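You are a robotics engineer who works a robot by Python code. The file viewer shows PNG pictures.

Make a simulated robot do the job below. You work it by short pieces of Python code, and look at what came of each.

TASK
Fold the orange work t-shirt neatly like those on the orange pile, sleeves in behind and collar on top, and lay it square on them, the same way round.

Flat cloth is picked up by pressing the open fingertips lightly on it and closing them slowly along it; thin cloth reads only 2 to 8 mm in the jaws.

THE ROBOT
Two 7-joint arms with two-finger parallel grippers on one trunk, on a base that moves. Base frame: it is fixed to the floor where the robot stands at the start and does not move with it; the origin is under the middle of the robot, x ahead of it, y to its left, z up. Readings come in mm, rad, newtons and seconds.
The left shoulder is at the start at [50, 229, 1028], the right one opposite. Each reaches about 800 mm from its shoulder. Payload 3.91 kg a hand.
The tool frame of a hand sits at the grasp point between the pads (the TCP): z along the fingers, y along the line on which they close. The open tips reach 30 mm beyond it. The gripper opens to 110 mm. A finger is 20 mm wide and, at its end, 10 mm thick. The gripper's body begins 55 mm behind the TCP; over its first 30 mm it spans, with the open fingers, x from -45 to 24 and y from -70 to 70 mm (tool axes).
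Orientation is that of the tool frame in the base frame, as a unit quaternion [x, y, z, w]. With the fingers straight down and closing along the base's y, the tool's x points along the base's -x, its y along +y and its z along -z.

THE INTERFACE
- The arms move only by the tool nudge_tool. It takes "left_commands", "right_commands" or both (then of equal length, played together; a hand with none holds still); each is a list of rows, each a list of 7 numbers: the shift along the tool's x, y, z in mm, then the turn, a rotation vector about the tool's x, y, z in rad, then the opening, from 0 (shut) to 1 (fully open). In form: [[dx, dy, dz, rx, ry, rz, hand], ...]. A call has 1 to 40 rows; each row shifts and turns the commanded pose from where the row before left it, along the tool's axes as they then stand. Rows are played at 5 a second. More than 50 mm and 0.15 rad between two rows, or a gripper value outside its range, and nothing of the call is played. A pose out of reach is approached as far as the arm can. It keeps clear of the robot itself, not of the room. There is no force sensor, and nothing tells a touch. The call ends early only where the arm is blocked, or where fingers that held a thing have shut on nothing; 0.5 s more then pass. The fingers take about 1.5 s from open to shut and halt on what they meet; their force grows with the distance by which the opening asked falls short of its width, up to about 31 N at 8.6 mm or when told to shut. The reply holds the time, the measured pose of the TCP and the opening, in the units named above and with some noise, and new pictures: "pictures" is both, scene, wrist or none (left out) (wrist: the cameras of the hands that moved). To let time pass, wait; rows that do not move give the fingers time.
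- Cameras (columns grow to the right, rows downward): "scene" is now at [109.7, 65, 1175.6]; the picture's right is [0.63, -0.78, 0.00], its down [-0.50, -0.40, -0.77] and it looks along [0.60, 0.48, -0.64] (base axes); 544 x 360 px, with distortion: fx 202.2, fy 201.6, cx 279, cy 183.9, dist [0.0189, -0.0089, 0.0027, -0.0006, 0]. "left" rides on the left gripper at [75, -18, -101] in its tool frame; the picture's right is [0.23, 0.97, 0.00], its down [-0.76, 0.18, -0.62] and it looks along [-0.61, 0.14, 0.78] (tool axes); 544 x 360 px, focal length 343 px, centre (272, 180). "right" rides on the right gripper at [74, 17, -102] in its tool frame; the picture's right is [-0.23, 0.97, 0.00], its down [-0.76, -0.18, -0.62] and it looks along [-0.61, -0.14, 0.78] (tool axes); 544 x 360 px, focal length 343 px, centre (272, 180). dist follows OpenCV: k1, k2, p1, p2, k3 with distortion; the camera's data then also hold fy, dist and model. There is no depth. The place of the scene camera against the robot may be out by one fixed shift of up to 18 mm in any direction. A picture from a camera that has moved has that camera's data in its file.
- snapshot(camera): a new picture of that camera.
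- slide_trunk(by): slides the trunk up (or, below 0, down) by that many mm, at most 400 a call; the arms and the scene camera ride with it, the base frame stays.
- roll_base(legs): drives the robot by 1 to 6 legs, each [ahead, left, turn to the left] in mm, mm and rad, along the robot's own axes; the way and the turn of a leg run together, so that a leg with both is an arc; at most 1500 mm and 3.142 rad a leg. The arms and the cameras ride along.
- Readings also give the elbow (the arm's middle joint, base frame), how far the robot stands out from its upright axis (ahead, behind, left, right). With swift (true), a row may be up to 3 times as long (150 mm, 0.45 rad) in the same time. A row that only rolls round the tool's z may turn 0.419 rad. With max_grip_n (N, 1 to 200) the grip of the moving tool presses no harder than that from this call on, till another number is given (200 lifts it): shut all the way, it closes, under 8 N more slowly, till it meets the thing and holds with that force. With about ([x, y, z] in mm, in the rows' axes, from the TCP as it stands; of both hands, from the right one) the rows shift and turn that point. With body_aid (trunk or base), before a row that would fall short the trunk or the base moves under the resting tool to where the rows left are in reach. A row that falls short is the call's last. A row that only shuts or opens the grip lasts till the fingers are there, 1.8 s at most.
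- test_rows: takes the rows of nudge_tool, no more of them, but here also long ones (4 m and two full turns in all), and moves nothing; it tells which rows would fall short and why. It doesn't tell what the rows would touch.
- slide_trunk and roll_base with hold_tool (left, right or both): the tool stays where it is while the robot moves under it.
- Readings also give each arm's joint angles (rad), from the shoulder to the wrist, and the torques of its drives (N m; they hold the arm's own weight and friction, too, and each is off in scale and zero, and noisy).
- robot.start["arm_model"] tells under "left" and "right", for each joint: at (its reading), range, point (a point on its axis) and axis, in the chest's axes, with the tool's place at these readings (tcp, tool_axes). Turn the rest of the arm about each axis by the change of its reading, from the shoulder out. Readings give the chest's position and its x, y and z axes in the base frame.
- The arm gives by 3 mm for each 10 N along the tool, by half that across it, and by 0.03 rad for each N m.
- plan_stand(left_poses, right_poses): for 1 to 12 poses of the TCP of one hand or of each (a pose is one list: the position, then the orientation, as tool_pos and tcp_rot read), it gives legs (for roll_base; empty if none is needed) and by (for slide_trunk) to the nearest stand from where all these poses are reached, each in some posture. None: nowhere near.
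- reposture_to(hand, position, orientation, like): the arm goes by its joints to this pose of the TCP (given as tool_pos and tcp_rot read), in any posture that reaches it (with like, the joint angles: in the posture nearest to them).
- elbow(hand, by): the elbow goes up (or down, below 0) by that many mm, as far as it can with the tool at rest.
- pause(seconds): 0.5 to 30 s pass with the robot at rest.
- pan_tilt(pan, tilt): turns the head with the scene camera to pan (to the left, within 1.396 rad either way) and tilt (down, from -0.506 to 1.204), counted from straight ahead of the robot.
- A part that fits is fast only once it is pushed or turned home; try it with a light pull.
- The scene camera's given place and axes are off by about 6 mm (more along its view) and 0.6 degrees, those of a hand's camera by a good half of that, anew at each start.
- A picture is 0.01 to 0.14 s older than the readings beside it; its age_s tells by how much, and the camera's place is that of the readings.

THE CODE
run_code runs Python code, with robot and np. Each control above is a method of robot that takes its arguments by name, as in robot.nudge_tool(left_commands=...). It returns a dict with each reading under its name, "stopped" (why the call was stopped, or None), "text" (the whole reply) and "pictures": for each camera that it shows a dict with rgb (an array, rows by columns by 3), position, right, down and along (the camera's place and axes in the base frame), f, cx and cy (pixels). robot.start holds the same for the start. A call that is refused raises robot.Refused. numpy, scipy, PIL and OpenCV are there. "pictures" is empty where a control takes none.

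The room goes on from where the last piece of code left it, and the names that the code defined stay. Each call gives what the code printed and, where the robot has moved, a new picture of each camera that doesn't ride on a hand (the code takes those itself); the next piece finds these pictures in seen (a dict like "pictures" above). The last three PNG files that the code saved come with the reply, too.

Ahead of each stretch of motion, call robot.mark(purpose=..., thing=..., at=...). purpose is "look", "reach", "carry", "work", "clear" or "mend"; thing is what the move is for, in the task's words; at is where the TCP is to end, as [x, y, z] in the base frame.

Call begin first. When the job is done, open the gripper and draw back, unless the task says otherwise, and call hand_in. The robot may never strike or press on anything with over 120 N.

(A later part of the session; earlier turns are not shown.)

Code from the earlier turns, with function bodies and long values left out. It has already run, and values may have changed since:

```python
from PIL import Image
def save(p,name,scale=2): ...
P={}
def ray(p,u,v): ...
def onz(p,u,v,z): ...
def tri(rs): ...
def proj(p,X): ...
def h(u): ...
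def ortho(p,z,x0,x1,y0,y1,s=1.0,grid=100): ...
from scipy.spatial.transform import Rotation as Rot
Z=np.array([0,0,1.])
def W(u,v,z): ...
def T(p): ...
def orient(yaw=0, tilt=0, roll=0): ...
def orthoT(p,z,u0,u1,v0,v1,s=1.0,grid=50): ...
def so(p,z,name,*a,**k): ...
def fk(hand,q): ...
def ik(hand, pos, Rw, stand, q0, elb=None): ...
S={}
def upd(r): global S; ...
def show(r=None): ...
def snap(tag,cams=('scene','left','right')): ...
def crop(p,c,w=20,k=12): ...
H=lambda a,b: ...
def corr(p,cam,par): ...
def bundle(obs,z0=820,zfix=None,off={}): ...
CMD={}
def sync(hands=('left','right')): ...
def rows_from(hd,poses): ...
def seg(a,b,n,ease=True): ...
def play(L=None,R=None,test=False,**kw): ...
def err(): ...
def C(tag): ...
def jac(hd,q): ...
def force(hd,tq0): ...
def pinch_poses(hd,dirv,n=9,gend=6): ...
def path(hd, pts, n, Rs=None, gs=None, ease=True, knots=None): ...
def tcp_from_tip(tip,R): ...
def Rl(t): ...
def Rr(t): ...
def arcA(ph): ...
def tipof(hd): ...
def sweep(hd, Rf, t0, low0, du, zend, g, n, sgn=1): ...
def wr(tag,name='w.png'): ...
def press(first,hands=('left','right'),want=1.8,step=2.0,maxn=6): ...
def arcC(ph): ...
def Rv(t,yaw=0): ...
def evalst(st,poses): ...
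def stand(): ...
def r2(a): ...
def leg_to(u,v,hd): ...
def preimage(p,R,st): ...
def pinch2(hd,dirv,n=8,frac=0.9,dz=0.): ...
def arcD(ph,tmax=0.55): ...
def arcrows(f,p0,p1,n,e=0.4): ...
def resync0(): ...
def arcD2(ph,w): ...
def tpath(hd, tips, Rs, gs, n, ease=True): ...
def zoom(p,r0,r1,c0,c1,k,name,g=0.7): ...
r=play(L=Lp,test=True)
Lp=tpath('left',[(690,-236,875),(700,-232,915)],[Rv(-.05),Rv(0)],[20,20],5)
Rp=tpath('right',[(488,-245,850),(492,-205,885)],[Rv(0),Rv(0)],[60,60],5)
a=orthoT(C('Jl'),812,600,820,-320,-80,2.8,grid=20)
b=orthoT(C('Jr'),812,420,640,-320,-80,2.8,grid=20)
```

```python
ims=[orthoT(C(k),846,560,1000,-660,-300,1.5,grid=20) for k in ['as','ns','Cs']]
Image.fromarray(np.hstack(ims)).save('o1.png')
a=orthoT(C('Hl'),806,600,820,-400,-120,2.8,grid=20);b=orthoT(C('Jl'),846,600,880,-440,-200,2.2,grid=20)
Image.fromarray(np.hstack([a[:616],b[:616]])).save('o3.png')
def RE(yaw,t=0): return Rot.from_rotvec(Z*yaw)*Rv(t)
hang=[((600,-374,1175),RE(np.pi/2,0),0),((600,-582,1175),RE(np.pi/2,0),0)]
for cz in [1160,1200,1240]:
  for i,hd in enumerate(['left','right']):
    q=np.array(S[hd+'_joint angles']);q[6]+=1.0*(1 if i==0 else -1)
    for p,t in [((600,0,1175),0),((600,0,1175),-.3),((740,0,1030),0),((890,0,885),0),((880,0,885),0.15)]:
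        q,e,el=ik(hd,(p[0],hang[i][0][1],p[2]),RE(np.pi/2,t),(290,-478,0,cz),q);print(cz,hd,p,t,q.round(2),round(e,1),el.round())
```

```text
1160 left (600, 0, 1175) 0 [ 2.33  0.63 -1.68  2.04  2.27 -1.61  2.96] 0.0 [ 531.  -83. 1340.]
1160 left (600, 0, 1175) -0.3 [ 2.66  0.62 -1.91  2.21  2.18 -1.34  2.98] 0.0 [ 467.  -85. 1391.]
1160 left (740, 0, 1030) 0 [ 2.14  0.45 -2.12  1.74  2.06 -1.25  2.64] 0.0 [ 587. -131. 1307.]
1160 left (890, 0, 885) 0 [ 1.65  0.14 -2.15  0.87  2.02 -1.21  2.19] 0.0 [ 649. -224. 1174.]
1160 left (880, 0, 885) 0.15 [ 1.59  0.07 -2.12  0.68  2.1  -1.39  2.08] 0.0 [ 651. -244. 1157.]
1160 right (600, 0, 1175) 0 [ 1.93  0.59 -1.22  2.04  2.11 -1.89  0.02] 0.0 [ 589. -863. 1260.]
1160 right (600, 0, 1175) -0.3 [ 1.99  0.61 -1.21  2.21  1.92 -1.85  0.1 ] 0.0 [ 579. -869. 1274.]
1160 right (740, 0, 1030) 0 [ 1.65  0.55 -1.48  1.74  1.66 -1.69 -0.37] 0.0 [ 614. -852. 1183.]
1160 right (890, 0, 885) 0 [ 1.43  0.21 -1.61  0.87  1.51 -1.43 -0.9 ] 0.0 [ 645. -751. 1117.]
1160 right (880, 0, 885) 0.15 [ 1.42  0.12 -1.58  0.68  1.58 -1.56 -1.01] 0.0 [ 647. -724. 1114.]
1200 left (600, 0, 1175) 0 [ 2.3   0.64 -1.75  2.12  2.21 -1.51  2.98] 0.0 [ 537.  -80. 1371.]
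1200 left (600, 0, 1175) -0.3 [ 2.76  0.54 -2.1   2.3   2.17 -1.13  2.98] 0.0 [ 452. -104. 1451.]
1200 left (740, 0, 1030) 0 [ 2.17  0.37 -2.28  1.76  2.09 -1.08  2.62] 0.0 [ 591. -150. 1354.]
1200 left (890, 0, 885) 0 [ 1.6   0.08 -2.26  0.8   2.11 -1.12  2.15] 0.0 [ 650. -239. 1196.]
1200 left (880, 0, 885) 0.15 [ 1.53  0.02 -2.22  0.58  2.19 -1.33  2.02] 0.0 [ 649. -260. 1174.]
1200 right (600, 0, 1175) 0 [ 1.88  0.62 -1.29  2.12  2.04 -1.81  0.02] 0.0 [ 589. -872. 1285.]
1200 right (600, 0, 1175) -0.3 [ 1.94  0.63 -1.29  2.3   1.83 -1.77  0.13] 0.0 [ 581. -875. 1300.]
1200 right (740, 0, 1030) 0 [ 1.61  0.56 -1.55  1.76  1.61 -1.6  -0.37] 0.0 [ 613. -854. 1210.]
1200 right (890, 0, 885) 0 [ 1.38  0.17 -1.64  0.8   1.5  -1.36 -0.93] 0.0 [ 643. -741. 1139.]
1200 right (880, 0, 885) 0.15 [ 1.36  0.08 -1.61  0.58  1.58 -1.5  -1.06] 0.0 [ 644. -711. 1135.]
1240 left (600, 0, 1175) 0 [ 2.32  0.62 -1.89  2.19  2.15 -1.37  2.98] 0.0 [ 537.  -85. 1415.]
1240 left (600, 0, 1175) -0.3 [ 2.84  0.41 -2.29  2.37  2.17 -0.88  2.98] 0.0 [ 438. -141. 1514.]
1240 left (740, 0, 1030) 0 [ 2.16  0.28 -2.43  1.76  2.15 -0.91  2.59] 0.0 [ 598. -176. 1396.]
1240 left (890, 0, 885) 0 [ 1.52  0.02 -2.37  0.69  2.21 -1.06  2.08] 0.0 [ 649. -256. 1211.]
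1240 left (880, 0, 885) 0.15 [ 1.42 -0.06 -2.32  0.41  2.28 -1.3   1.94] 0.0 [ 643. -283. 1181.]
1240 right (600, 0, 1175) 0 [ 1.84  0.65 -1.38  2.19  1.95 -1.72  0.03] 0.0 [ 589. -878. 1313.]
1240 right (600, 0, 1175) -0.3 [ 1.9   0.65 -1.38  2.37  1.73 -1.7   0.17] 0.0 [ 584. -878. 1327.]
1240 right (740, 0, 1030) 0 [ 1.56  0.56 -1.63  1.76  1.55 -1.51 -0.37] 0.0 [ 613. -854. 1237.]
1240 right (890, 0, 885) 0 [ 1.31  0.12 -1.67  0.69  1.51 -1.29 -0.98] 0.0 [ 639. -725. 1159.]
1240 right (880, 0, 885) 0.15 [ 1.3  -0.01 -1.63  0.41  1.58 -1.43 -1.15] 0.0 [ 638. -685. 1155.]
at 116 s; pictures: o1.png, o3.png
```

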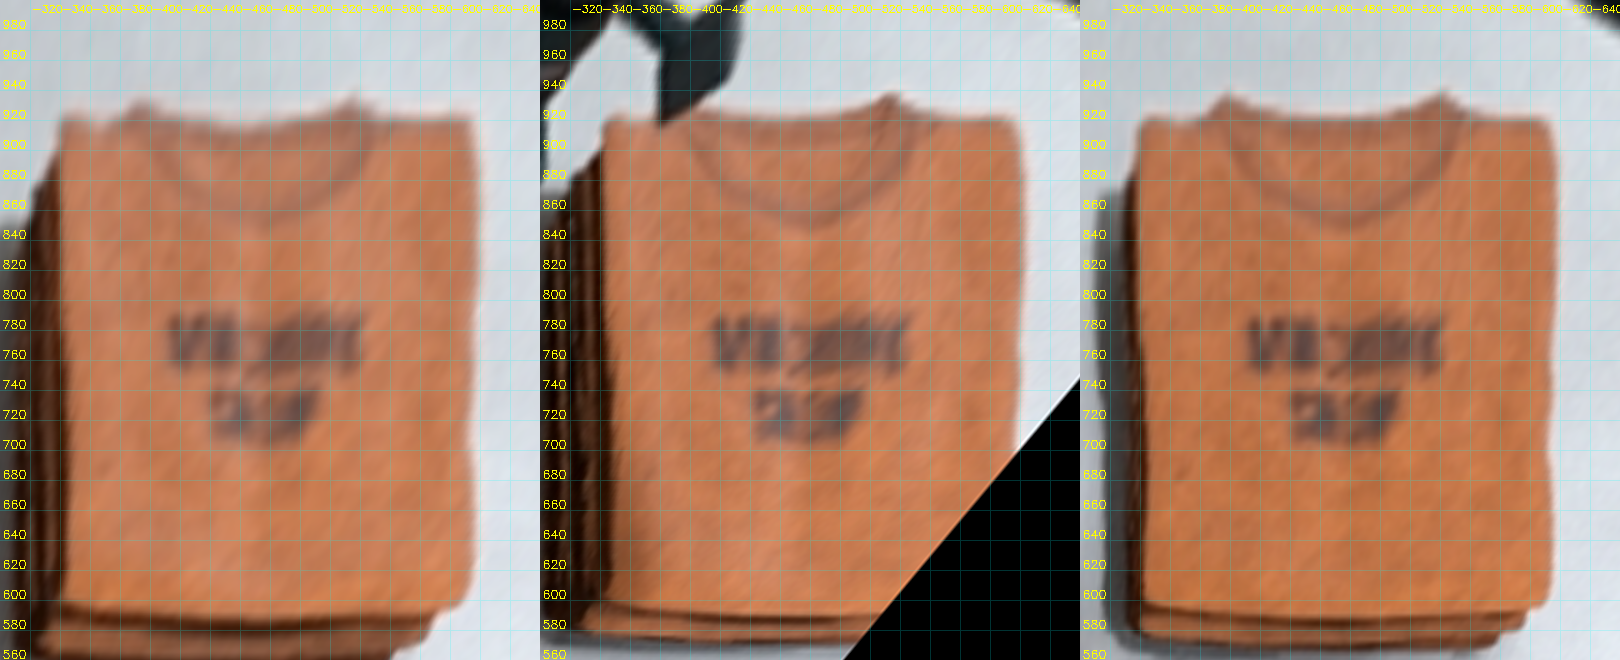

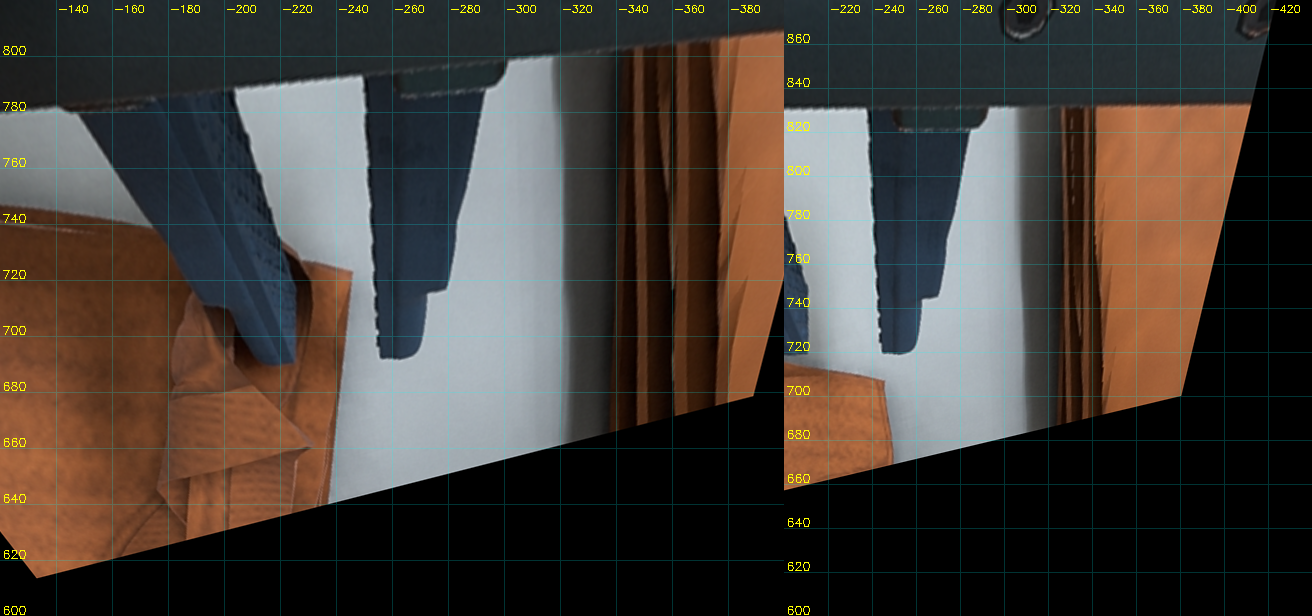

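```python
YW=-0.085;DH=7.0
ev=np.array([-np.sin(YW),np.cos(YW),0])   # from collar end toward the fold
def stackpose(inner,g,dz=0,gcmd=None):
    t=min(0.3,np.arcsin(min(1,DH/(g+5))));R=RE(YW,t)
    y=T(R.apply([0,1,0]));dh=(g+5)*np.sin(t)
    tip=np.array([inner[0],inner[1],inner[2]+dh])-y*g/2+Z*(dz-2.5*np.sin(t))
    return (tcp_from_tip(tip,R),R,g if gcmd is None else gcmd)
inL=np.array([702,-196,800.]);inR=np.array([494,-176,802.])
robot.mark(purpose='reach',thing='collar end of the folded t-shirt',at=list(W(*stackpose(inL,60)[0])))
Lp=seg(CMD['left'],stackpose(inL,60,12),8);Rp=seg(CMD['right'],stackpose(inR,60,12),8)
r=play(L=Lp,R=Rp,test=True)
if 'every row' in r['text']:
    play(L=Lp,R=Rp);err();snap('K');wr('K')
    a=orthoT(C('Kl'),806,630,770,-300,-140,4,grid=20);b=orthoT(C('Kr'),806,430,570,-280,-120,4,grid=20)
    Image.fromarray(np.hstack([a,b])).save('o3.png')
```

```text
every row is in reach
left meas-cmd [ 0.1 -0.9  0.3] [-0.002  0.003  0.   ] w 59.5 tq [9.51, 1.07, 7.03, -0.81, -0.12, -0.19, -0.13]
right meas-cmd [-0.  -0.7  0.6] [-0.     0.002 -0.002] w 60.0 tq [12.81, -0.77, 3.83, 1.03, -0.08, 0.18, 0.01]
at 118 s; pictures: scene, w.png, o3.png
```

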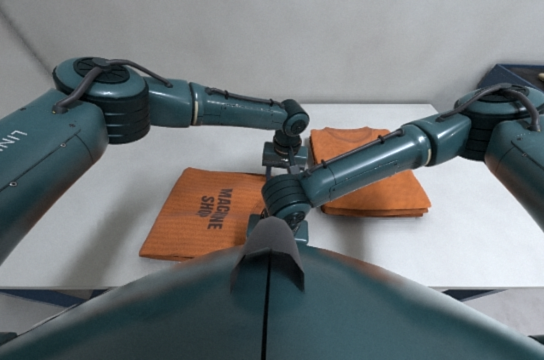

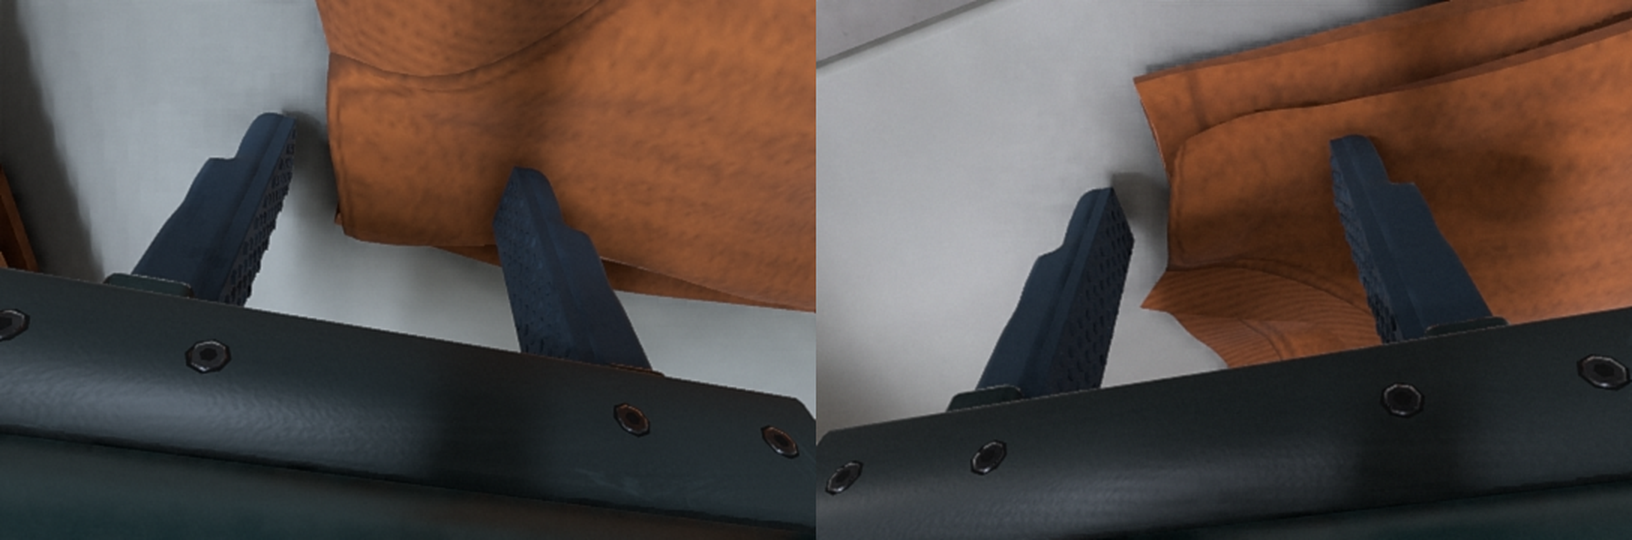

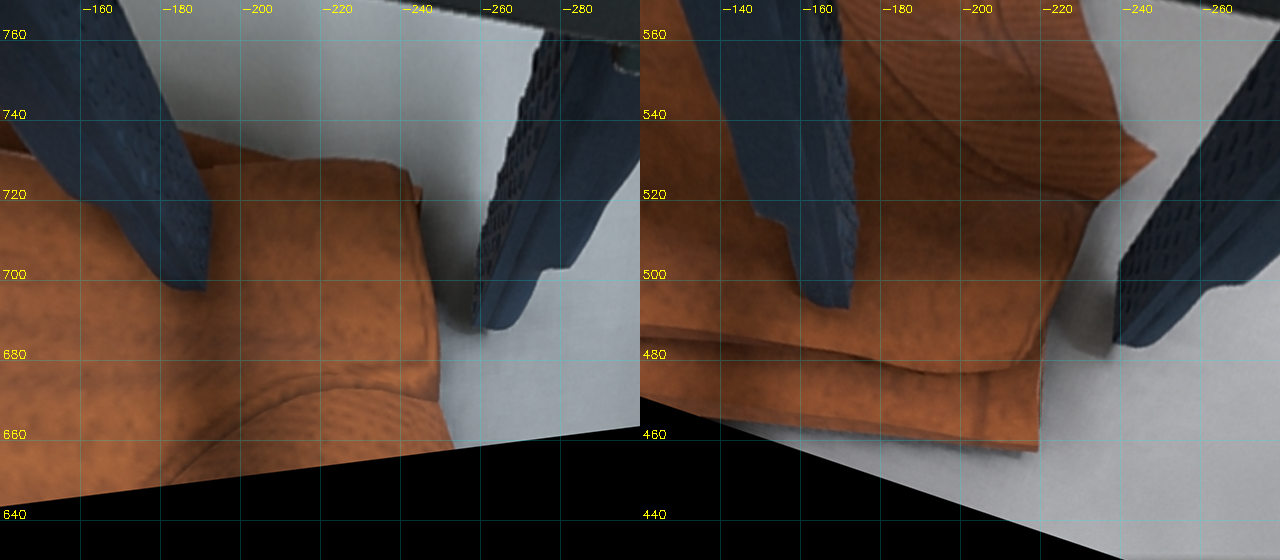

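```python
z0L=stackpose(inL,60)[0][2];z0R=stackpose(inR,60)[0][2];print(z0L,z0R)
press({'left':11,'right':11},want=2.3,step=1.8)
snap('L');wr('L')
```

```text
833.3255281625911 835.3255281625911
left cmd z 834.3 err 1.1 F [ 1.4 -0.3  1. ]
right cmd z 836.3 err 0.4 F [ 0.5  2.9 -4.3]
left cmd z 832.5 err 1.4 F [0.1 0.6 3.2]
right cmd z 834.5 err 0.6 F [ 1.   1.2 -1.6]
left cmd z 830.7 err 2.8 F [-0.1  1.1  4.6]
right cmd z 832.7 err 1.3 F [ 0.9  1.4 -0.4]
right cmd z 830.9 err 2.9 F [ 0.6 -1.5  6.5]
at 120 s; pictures: scene, w.png
```

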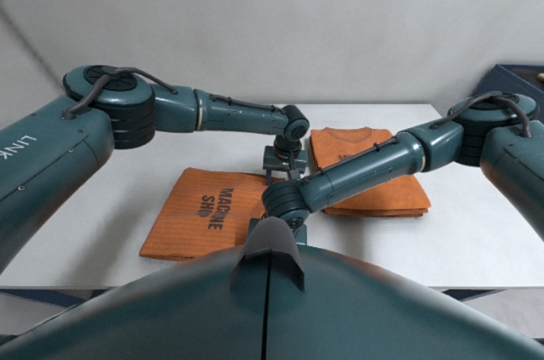

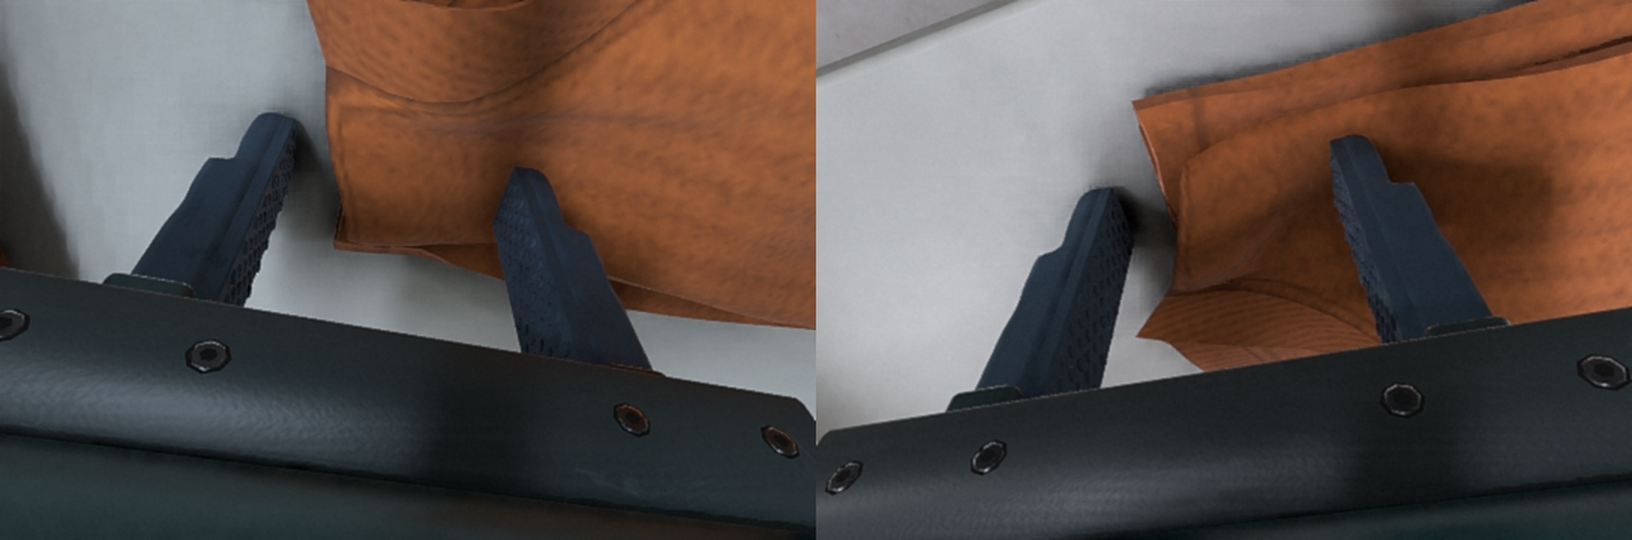

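```python
dzL=CMD['left'][0][2]-z0L;dzR=CMD['right'][0][2]-z0R
n=10;Lp=[];Rp=[]
for i in range(1,n+4):
    gc=60-48*min(i,n)/n if i<n else 0;gp=60-48*np.clip((i-0.8)/n,0,1)
    Lp.append(stackpose(inL,gp,dzL-0.3,gc));Rp.append(stackpose(inR,gp,dzR-0.3,gc))
robot.mark(purpose='work',thing='pinch all layers of the folded t-shirt',at=list(W(*Lp[-1][0])))
play(L=Lp,R=Rp);err();snap('M');wr('M');print(tipof('left'),tipof('right'))
```

```text
left meas-cmd [-0.8 -2.5  6.3] [ 0.004 -0.001 -0.003] w 9.0 tq [5.88, 1.73, 1.59, -0.89, -0.27, 0.3, -0.09]
right meas-cmd [ 0.6 -0.2  5.5] [ 0.007 -0.005 -0.004] w 7.2 tq [10.0, -1.3, 1.42, 1.5, 0.46, -0.04, 0.17]
[ 701.513 -201.711  799.612] [ 493.513 -181.711  799.812]
at 123 s; pictures: scene, w.png
```

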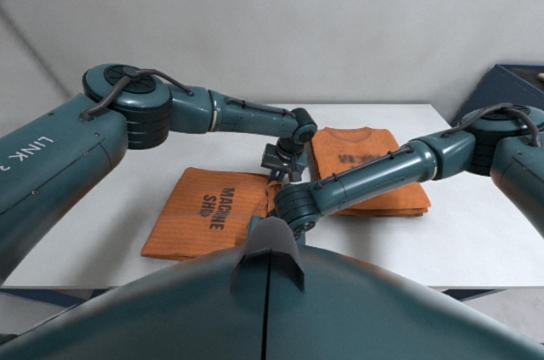

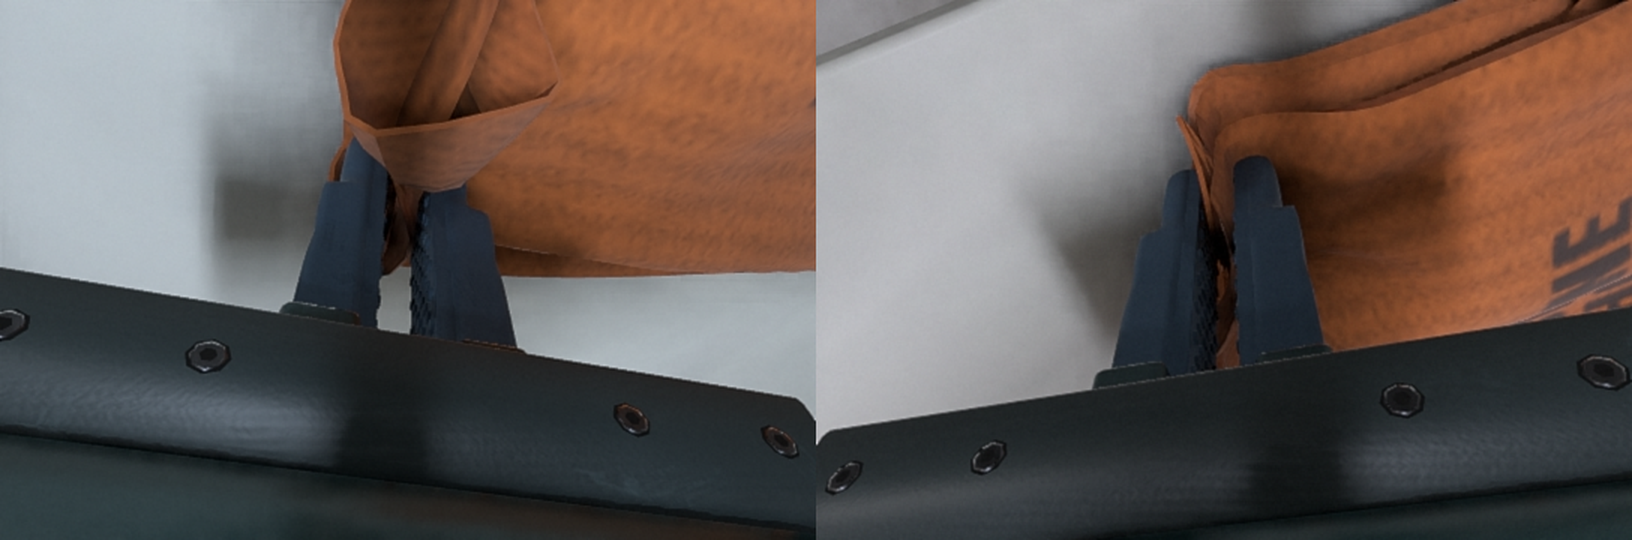

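```python
Lp=tpath('left',[(701,-198,820),(700,-186,862)],[RE(YW,.28),RE(YW,.2)],[0,0],6)
Rp=tpath('right',[(494,-178,820),(494,-166,862)],[RE(YW,.28),RE(YW,.2)],[0,0],6)
robot.mark(purpose='carry',thing='folded t-shirt to the orange pile',at=list(W(*Lp[-1][0])))
play(L=Lp,R=Rp);err();snap('N');wr('N');zoom(P['Ns'],120,280,120,340,5,'s.png')
```

```text
left meas-cmd [-0.1 -1.2  0.4] [ 0.004  0.004 -0.004] w 6.5 tq [9.6, 0.75, 7.17, -1.36, -0.31, -0.24, -0.07]
right meas-cmd [-0.9 -0.1  0.5] [ 0.005  0.002 -0.001] w 6.8 tq [13.27, -0.13, 4.42, 1.01, -0.06, 0.23, 0.07]
at 125 s; pictures: scene, w.png, s.png
```

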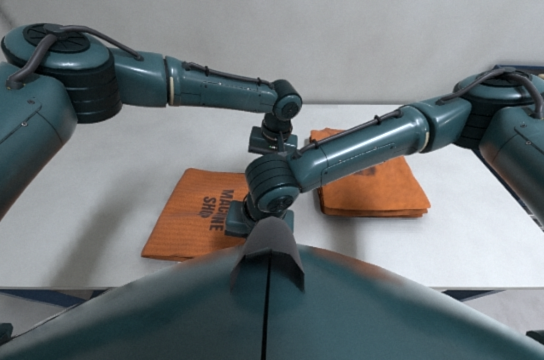

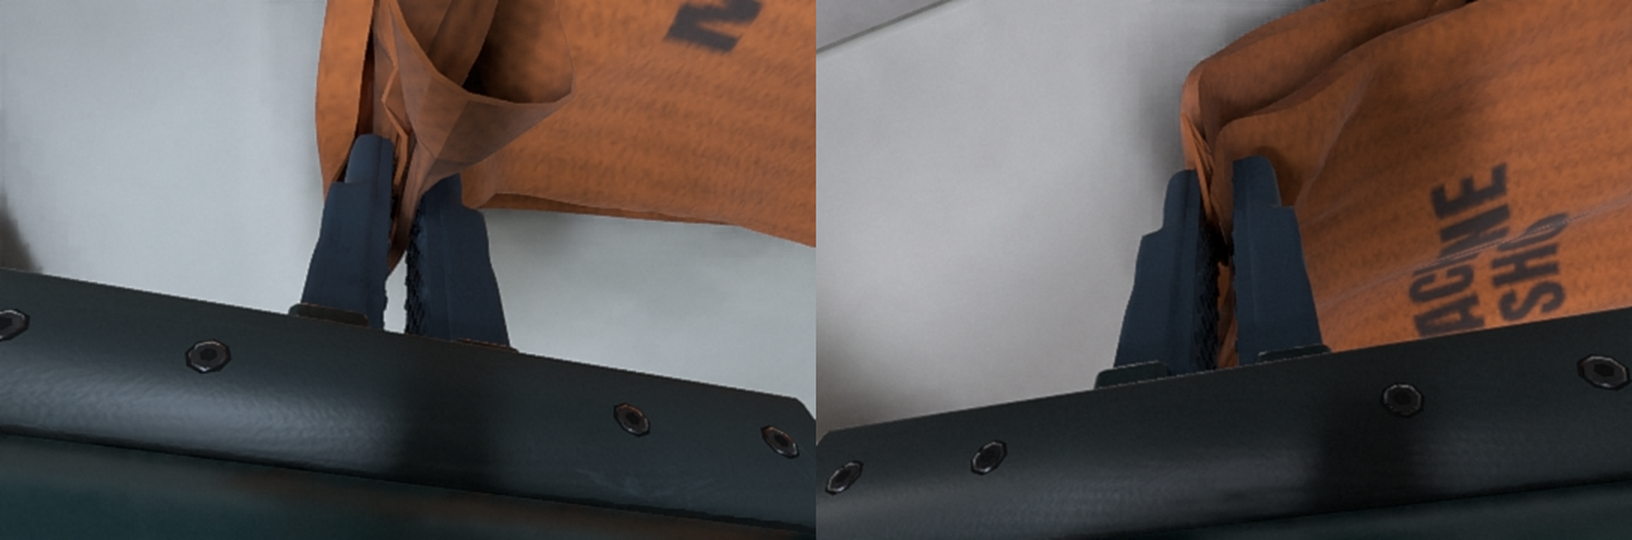

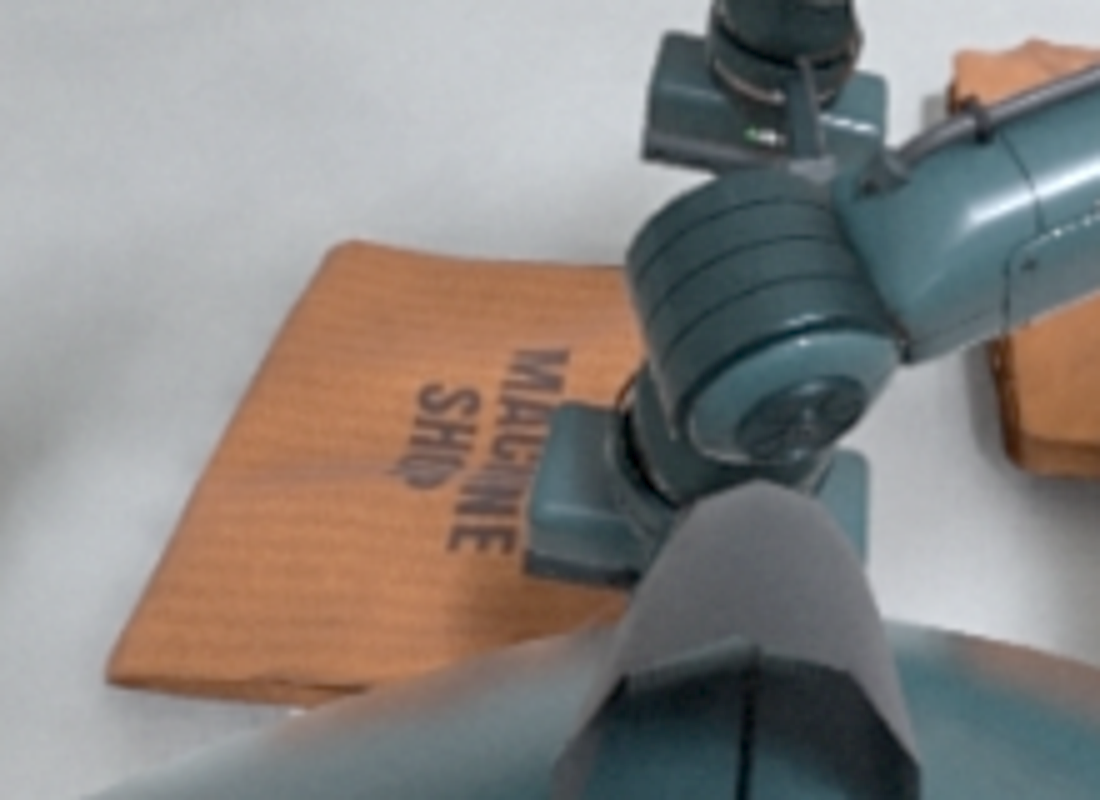

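```python
SP=(280,-500,0);s_=stand();off=np.array([SP[0]-s_[0],SP[1]-s_[1],0])
def pair(mid,yaw,t,half=104.3,dyl=0,dyr=0):
    e=np.array([np.cos(yaw),np.sin(yaw),0]);mid=np.array(mid,float)
    Rl_=RE(yaw+dyl,t);Rr_=RE(yaw+dyr,t)
    return (tcp_from_tip(mid+e*half,Rl_),Rl_,0),(tcp_from_tip(mid-e*half,Rr_),Rr_,0)
from scipy.interpolate import PchipInterpolator as PI
m0=(tipof('left')+tipof('right'))/2;m1=np.array([572,-479,1142])-off;print(m0,m1)
ks=[0,.25,.5,.75,1]
fm=PI(ks,[m0,[592,-135,965],[560,-135,1060],[520,-170,1122],m1]);fy=PI(ks,[-0.096,0.03,0.5,1.12,np.pi/2]);ft=PI(ks,[.2,.08,0,0,0]);fd=PI(ks,[.011,0,0,-.12,-.3])
n=22;ss=np.arange(1,n+1)/n;ss=0.6*ss+0.4*(3*ss**2-2*ss**3)
PP=[pair(fm(s),float(fy(s)),float(ft(s)),dyl=float(fd(s))) for s in ss]
Lp=[p[0] for p in PP];Rp=[p[1] for p in PP]
r=play(L=Lp,R=Rp,test=True)
robot.mark(purpose='carry',thing='folded t-shirt to the orange pile',at=list(W(*Lp[-1][0])))
if 'every row' in r['text']:
    play(L=Lp,R=Rp);err();show();snap('O');wr('O');save(P['Os'],'s.png')
```

```text
[ 597. -176.  862.] [ 497.106 -192.433 1142.   ]
every row is in reach
left meas-cmd [-0.2 -0.9 -0.3] [ 0.001 -0.002  0.   ] w 6.2 tq [5.0, -1.3, 6.16, -4.28, -0.06, -0.06, -0.07]
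right meas-cmd [ 0.1 -0.9 -0.2] [-0.001  0.004 -0.003] w 6.8 tq [12.1, -0.22, 3.65, -2.5, -0.04, -0.05, 0.01]
t 129.6 stopped None
left T [ 496.9  -89.  1171.7] w 6.2 q [2.449, 0.702, -1.77, 2.124, 2.33, -1.569, 2.623] tq [5.0, -1.3, 6.16, -4.28, -0.06, -0.06, -0.07] elb [ 417.  200. 1349.]
right T [ 497.2 -297.6 1171.8] w 6.8 q [2.03, 0.552, -1.316, 2.061, 2.169, -1.791, 0.065] tq [12.1, -0.22, 3.65, -2.5, -0.04, -0.05, 0.01] elb [ 498. -588. 1285.]
chest [ 205.2 -213.6 1159.1] head rel -0.0001 [270.8, -120.9, 0.381] [360.0, 300.0, 480.0, 440.0]
at 130 s; pictures: scene, w.png, s.png
```

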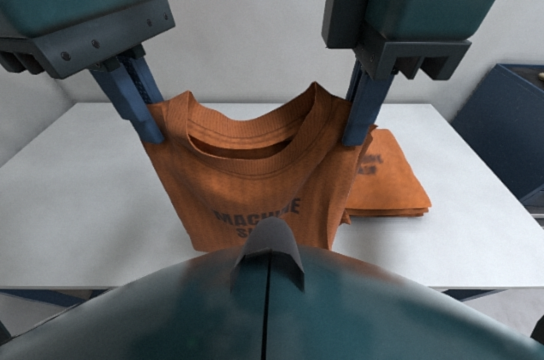

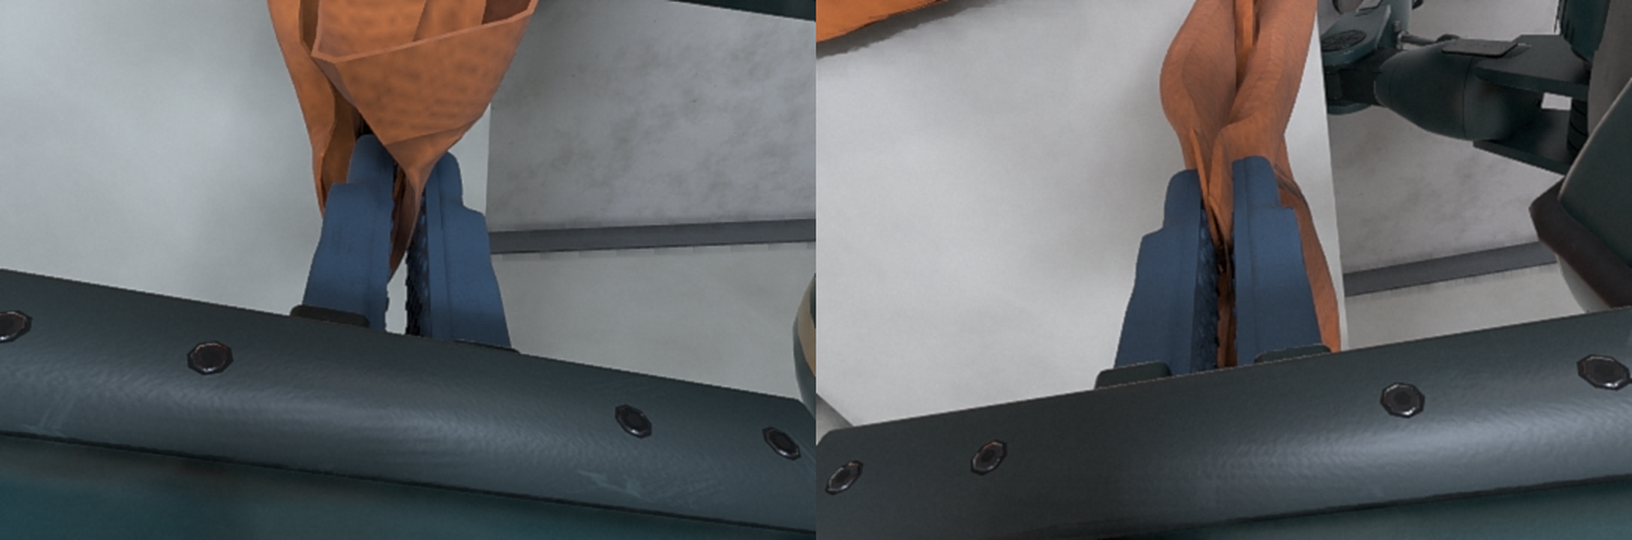

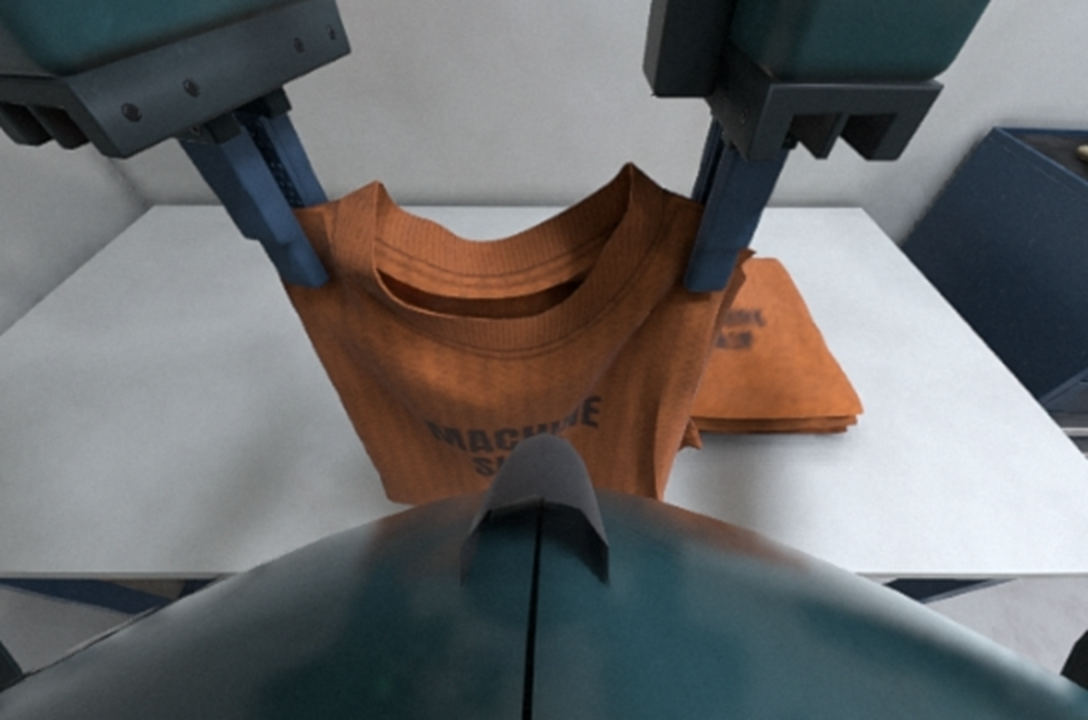

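```python
robot.mark(purpose='carry',thing='folded t-shirt to the orange pile',at=list(W(572,-375,1172)))
upd(robot.roll_base(legs=[leg_to(*SP)]));show()
upd(robot.pan_tilt(pan=0.0,tilt=0.68));resync0()
snap('Q');wr('Q');save(P['Qs'],'s.png');print(tipof('left'),tipof('right'))
```

```text
t 133.1 stopped None
left T [ 573.3 -382.4 1171.3] w 6.2 q [2.449, 0.703, -1.77, 2.126, 2.33, -1.569, 2.621] tq [5.09, -0.61, 6.06, -4.26, -0.09, -0.05, -0.02] elb [ 494.  -92. 1348.]
right T [ 573.5 -591.1 1172.2] w 6.8 q [2.032, 0.55, -1.316, 2.059, 2.169, -1.791, 0.066] tq [12.42, -0.4, 3.71, -2.51, 0.01, 0.01, 0.02] elb [ 575. -881. 1286.]
chest [ 281.4 -507.1 1159.2] head rel -0.0016 [447.9, -366.3, 0.379] [360.0, 300.0, 480.0, 440.0]
[ 573.14 -382.5  1141.4 ] [ 573.145 -591.263 1142.2  ]
at 134 s; pictures: scene, w.png, s.png
```

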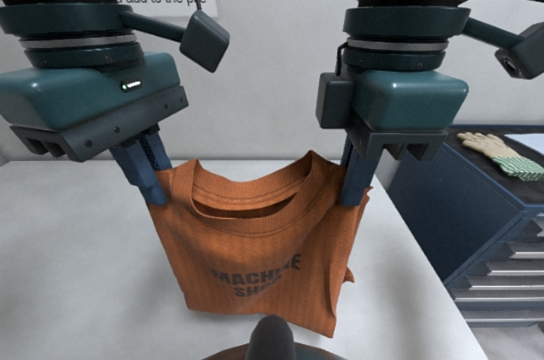

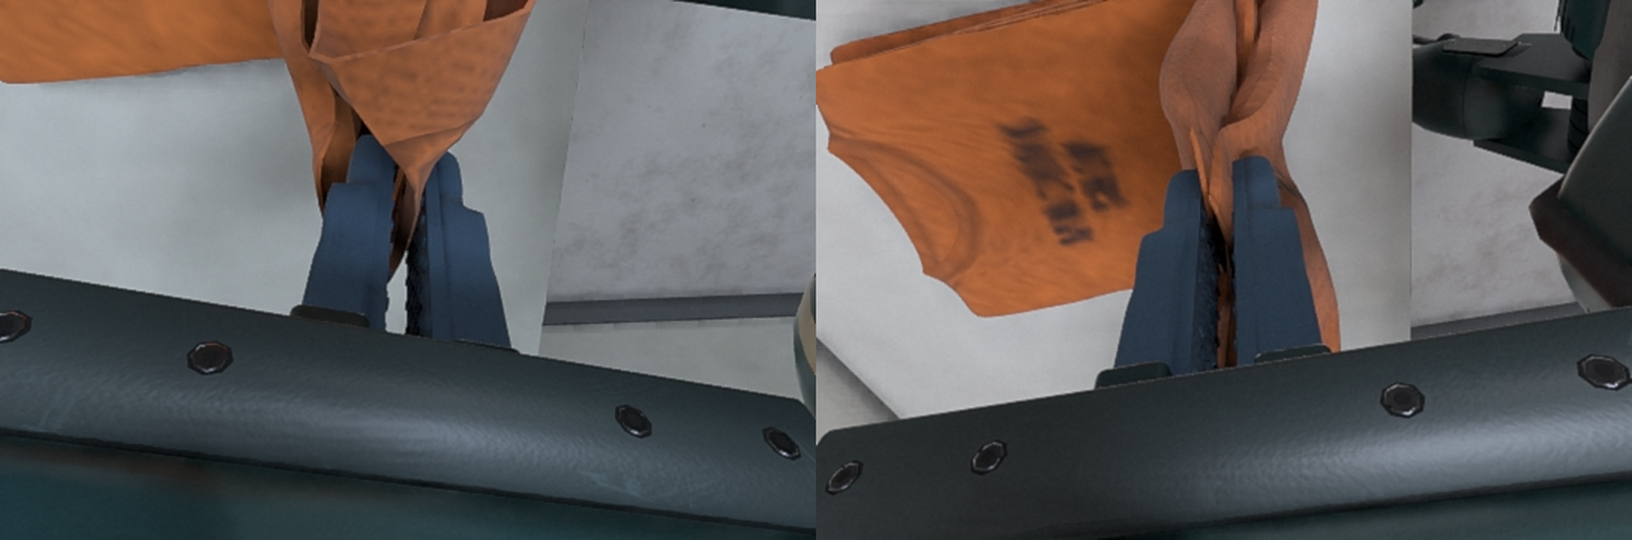

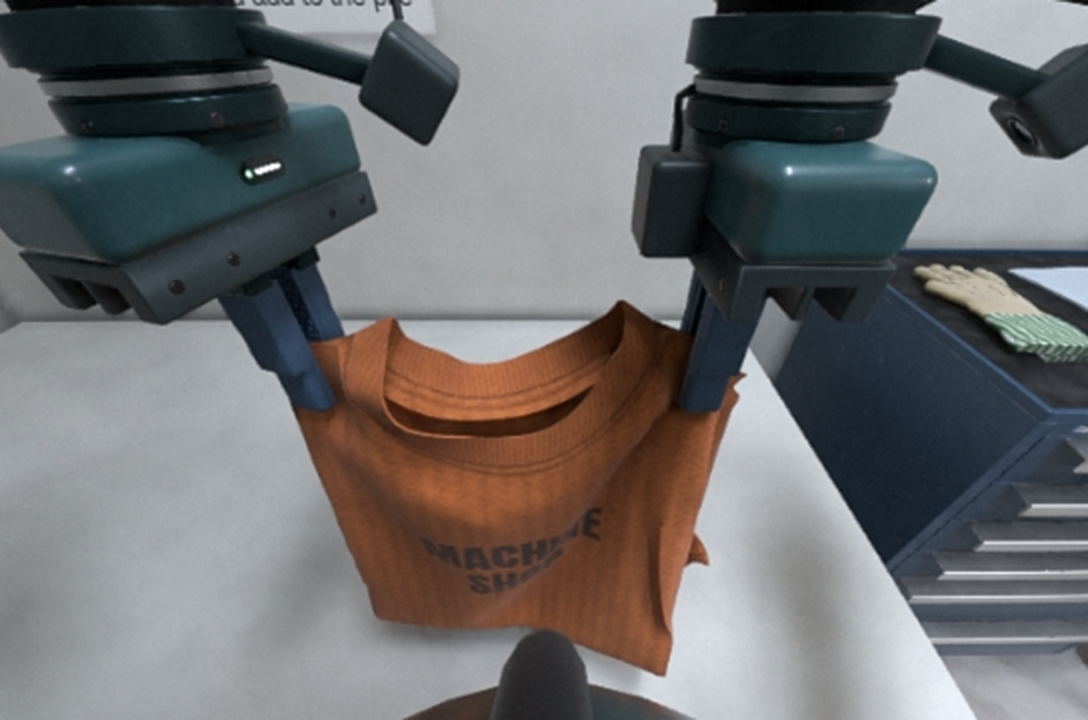

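```python
cs=C('Qs')
for z in [850,865,880]: print(z,[T(onz(cs,*H(*p),z)).round() for p in [(378,618),(520,628),(665,675),(708,562)]])
a=orthoT(C('Qr'),846,540,980,-680,-280,1.6,grid=20);b=orthoT(C('Ql'),846,540,980,-680,-280,1.6,grid=20)
Image.fromarray(np.hstack([b,a])).save('o3.png')
```

```text
850 [array([ 562., -342.,  850.]), array([ 552., -483.,  850.]), array([ 514., -615.,  850.]), array([ 614., -683.,  850.])]
865 [array([ 557., -348.,  865.]), array([ 547., -484.,  865.]), array([ 511., -612.,  865.]), array([ 607., -678.,  865.])]
880 [array([ 552., -354.,  880.]), array([ 542., -485.,  880.]), array([ 507., -609.,  880.]), array([ 600., -672.,  880.])]
at 134 s; pictures: o3.png
```

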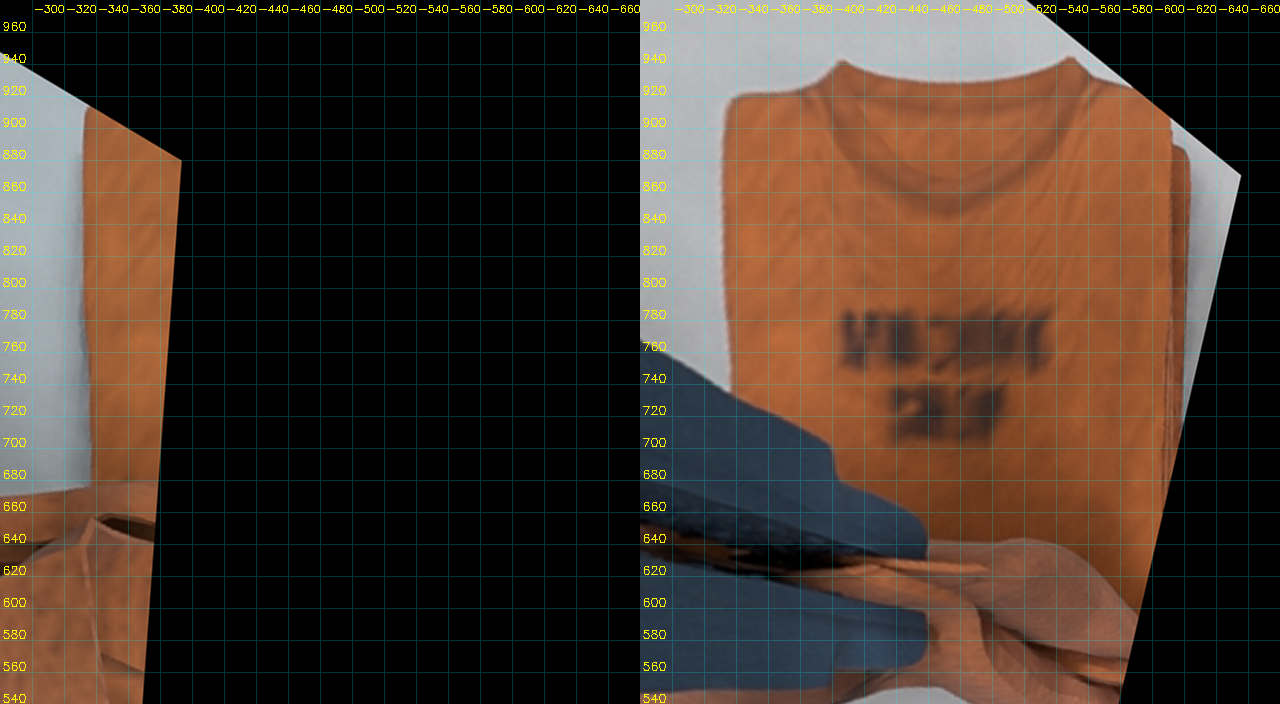

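```python
m0=(tipof('left')+tipof('right'))/2
ks=[0,.18,.6,1]
fm=PI(ks,[m0,[614,-478,1106],[722,-476,1000],[820,-476,908]]);fd=PI(ks,[-.3,-.22,0,0]);ft=PI(ks,[0,0,.05,.12])
n=16;ss=np.arange(1,n+1)/n;ss=0.7*ss+0.3*(3*ss**2-2*ss**3)
PP=[pair(fm(s),np.pi/2,float(ft(s)),half=104.4+1.0*s,dyl=float(fd(s))) for s in ss]
Lp=[p[0] for p in PP];Rp=[p[1] for p in PP]
robot.mark(purpose='carry',thing='folded t-shirt onto the orange pile',at=list(W(*Lp[-1][0])))
r=play(L=Lp,R=Rp,test=True)
if 'every row' in r['text']:
    play(L=Lp,R=Rp);err();show();snap('R');wr('R');save(P['Rs'],'s.png');so(C('Rs'),858,'o1.png',500,1000,-720,-240,2,grid=20)
```

```text
every row is in reach
left meas-cmd [ 0.1 -0.4 -0.4] [-0.004  0.003 -0.004] w 6.5 tq [10.72, 1.66, 7.18, -1.89, -0.22, -0.04, 0.02]
right meas-cmd [ 0.2 -0.1  0. ] [-0.    -0.002 -0.001] w 6.8 tq [20.28, 0.1, 4.21, 0.19, -0.03, 0.02, 0.07]
t 137.9 stopped None
left T [ 823.7 -371.   937.4] w 6.5 q [1.78, 0.354, -2.065, 1.21, 2.005, -1.347, 2.297] tq [10.72, 1.66, 7.18, -1.89, -0.22, -0.04, 0.02] elb [ 624. -187. 1211.]
right T [ 823.8 -581.5  937.8] w 6.8 q [1.536, 0.253, -1.623, 1.114, 1.658, -1.578, -0.712] tq [20.28, 0.1, 4.21, 0.19, -0.03, 0.02, 0.07] elb [ 635. -795. 1148.]
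chest [ 281.2 -507.2 1159.2] head rel -0.0016 [448.0, -366.5, 0.379] [620.0, 300.0, 400.0, 350.0]
at 138 s; pictures: scene, w.png, s.png, o1.png
```

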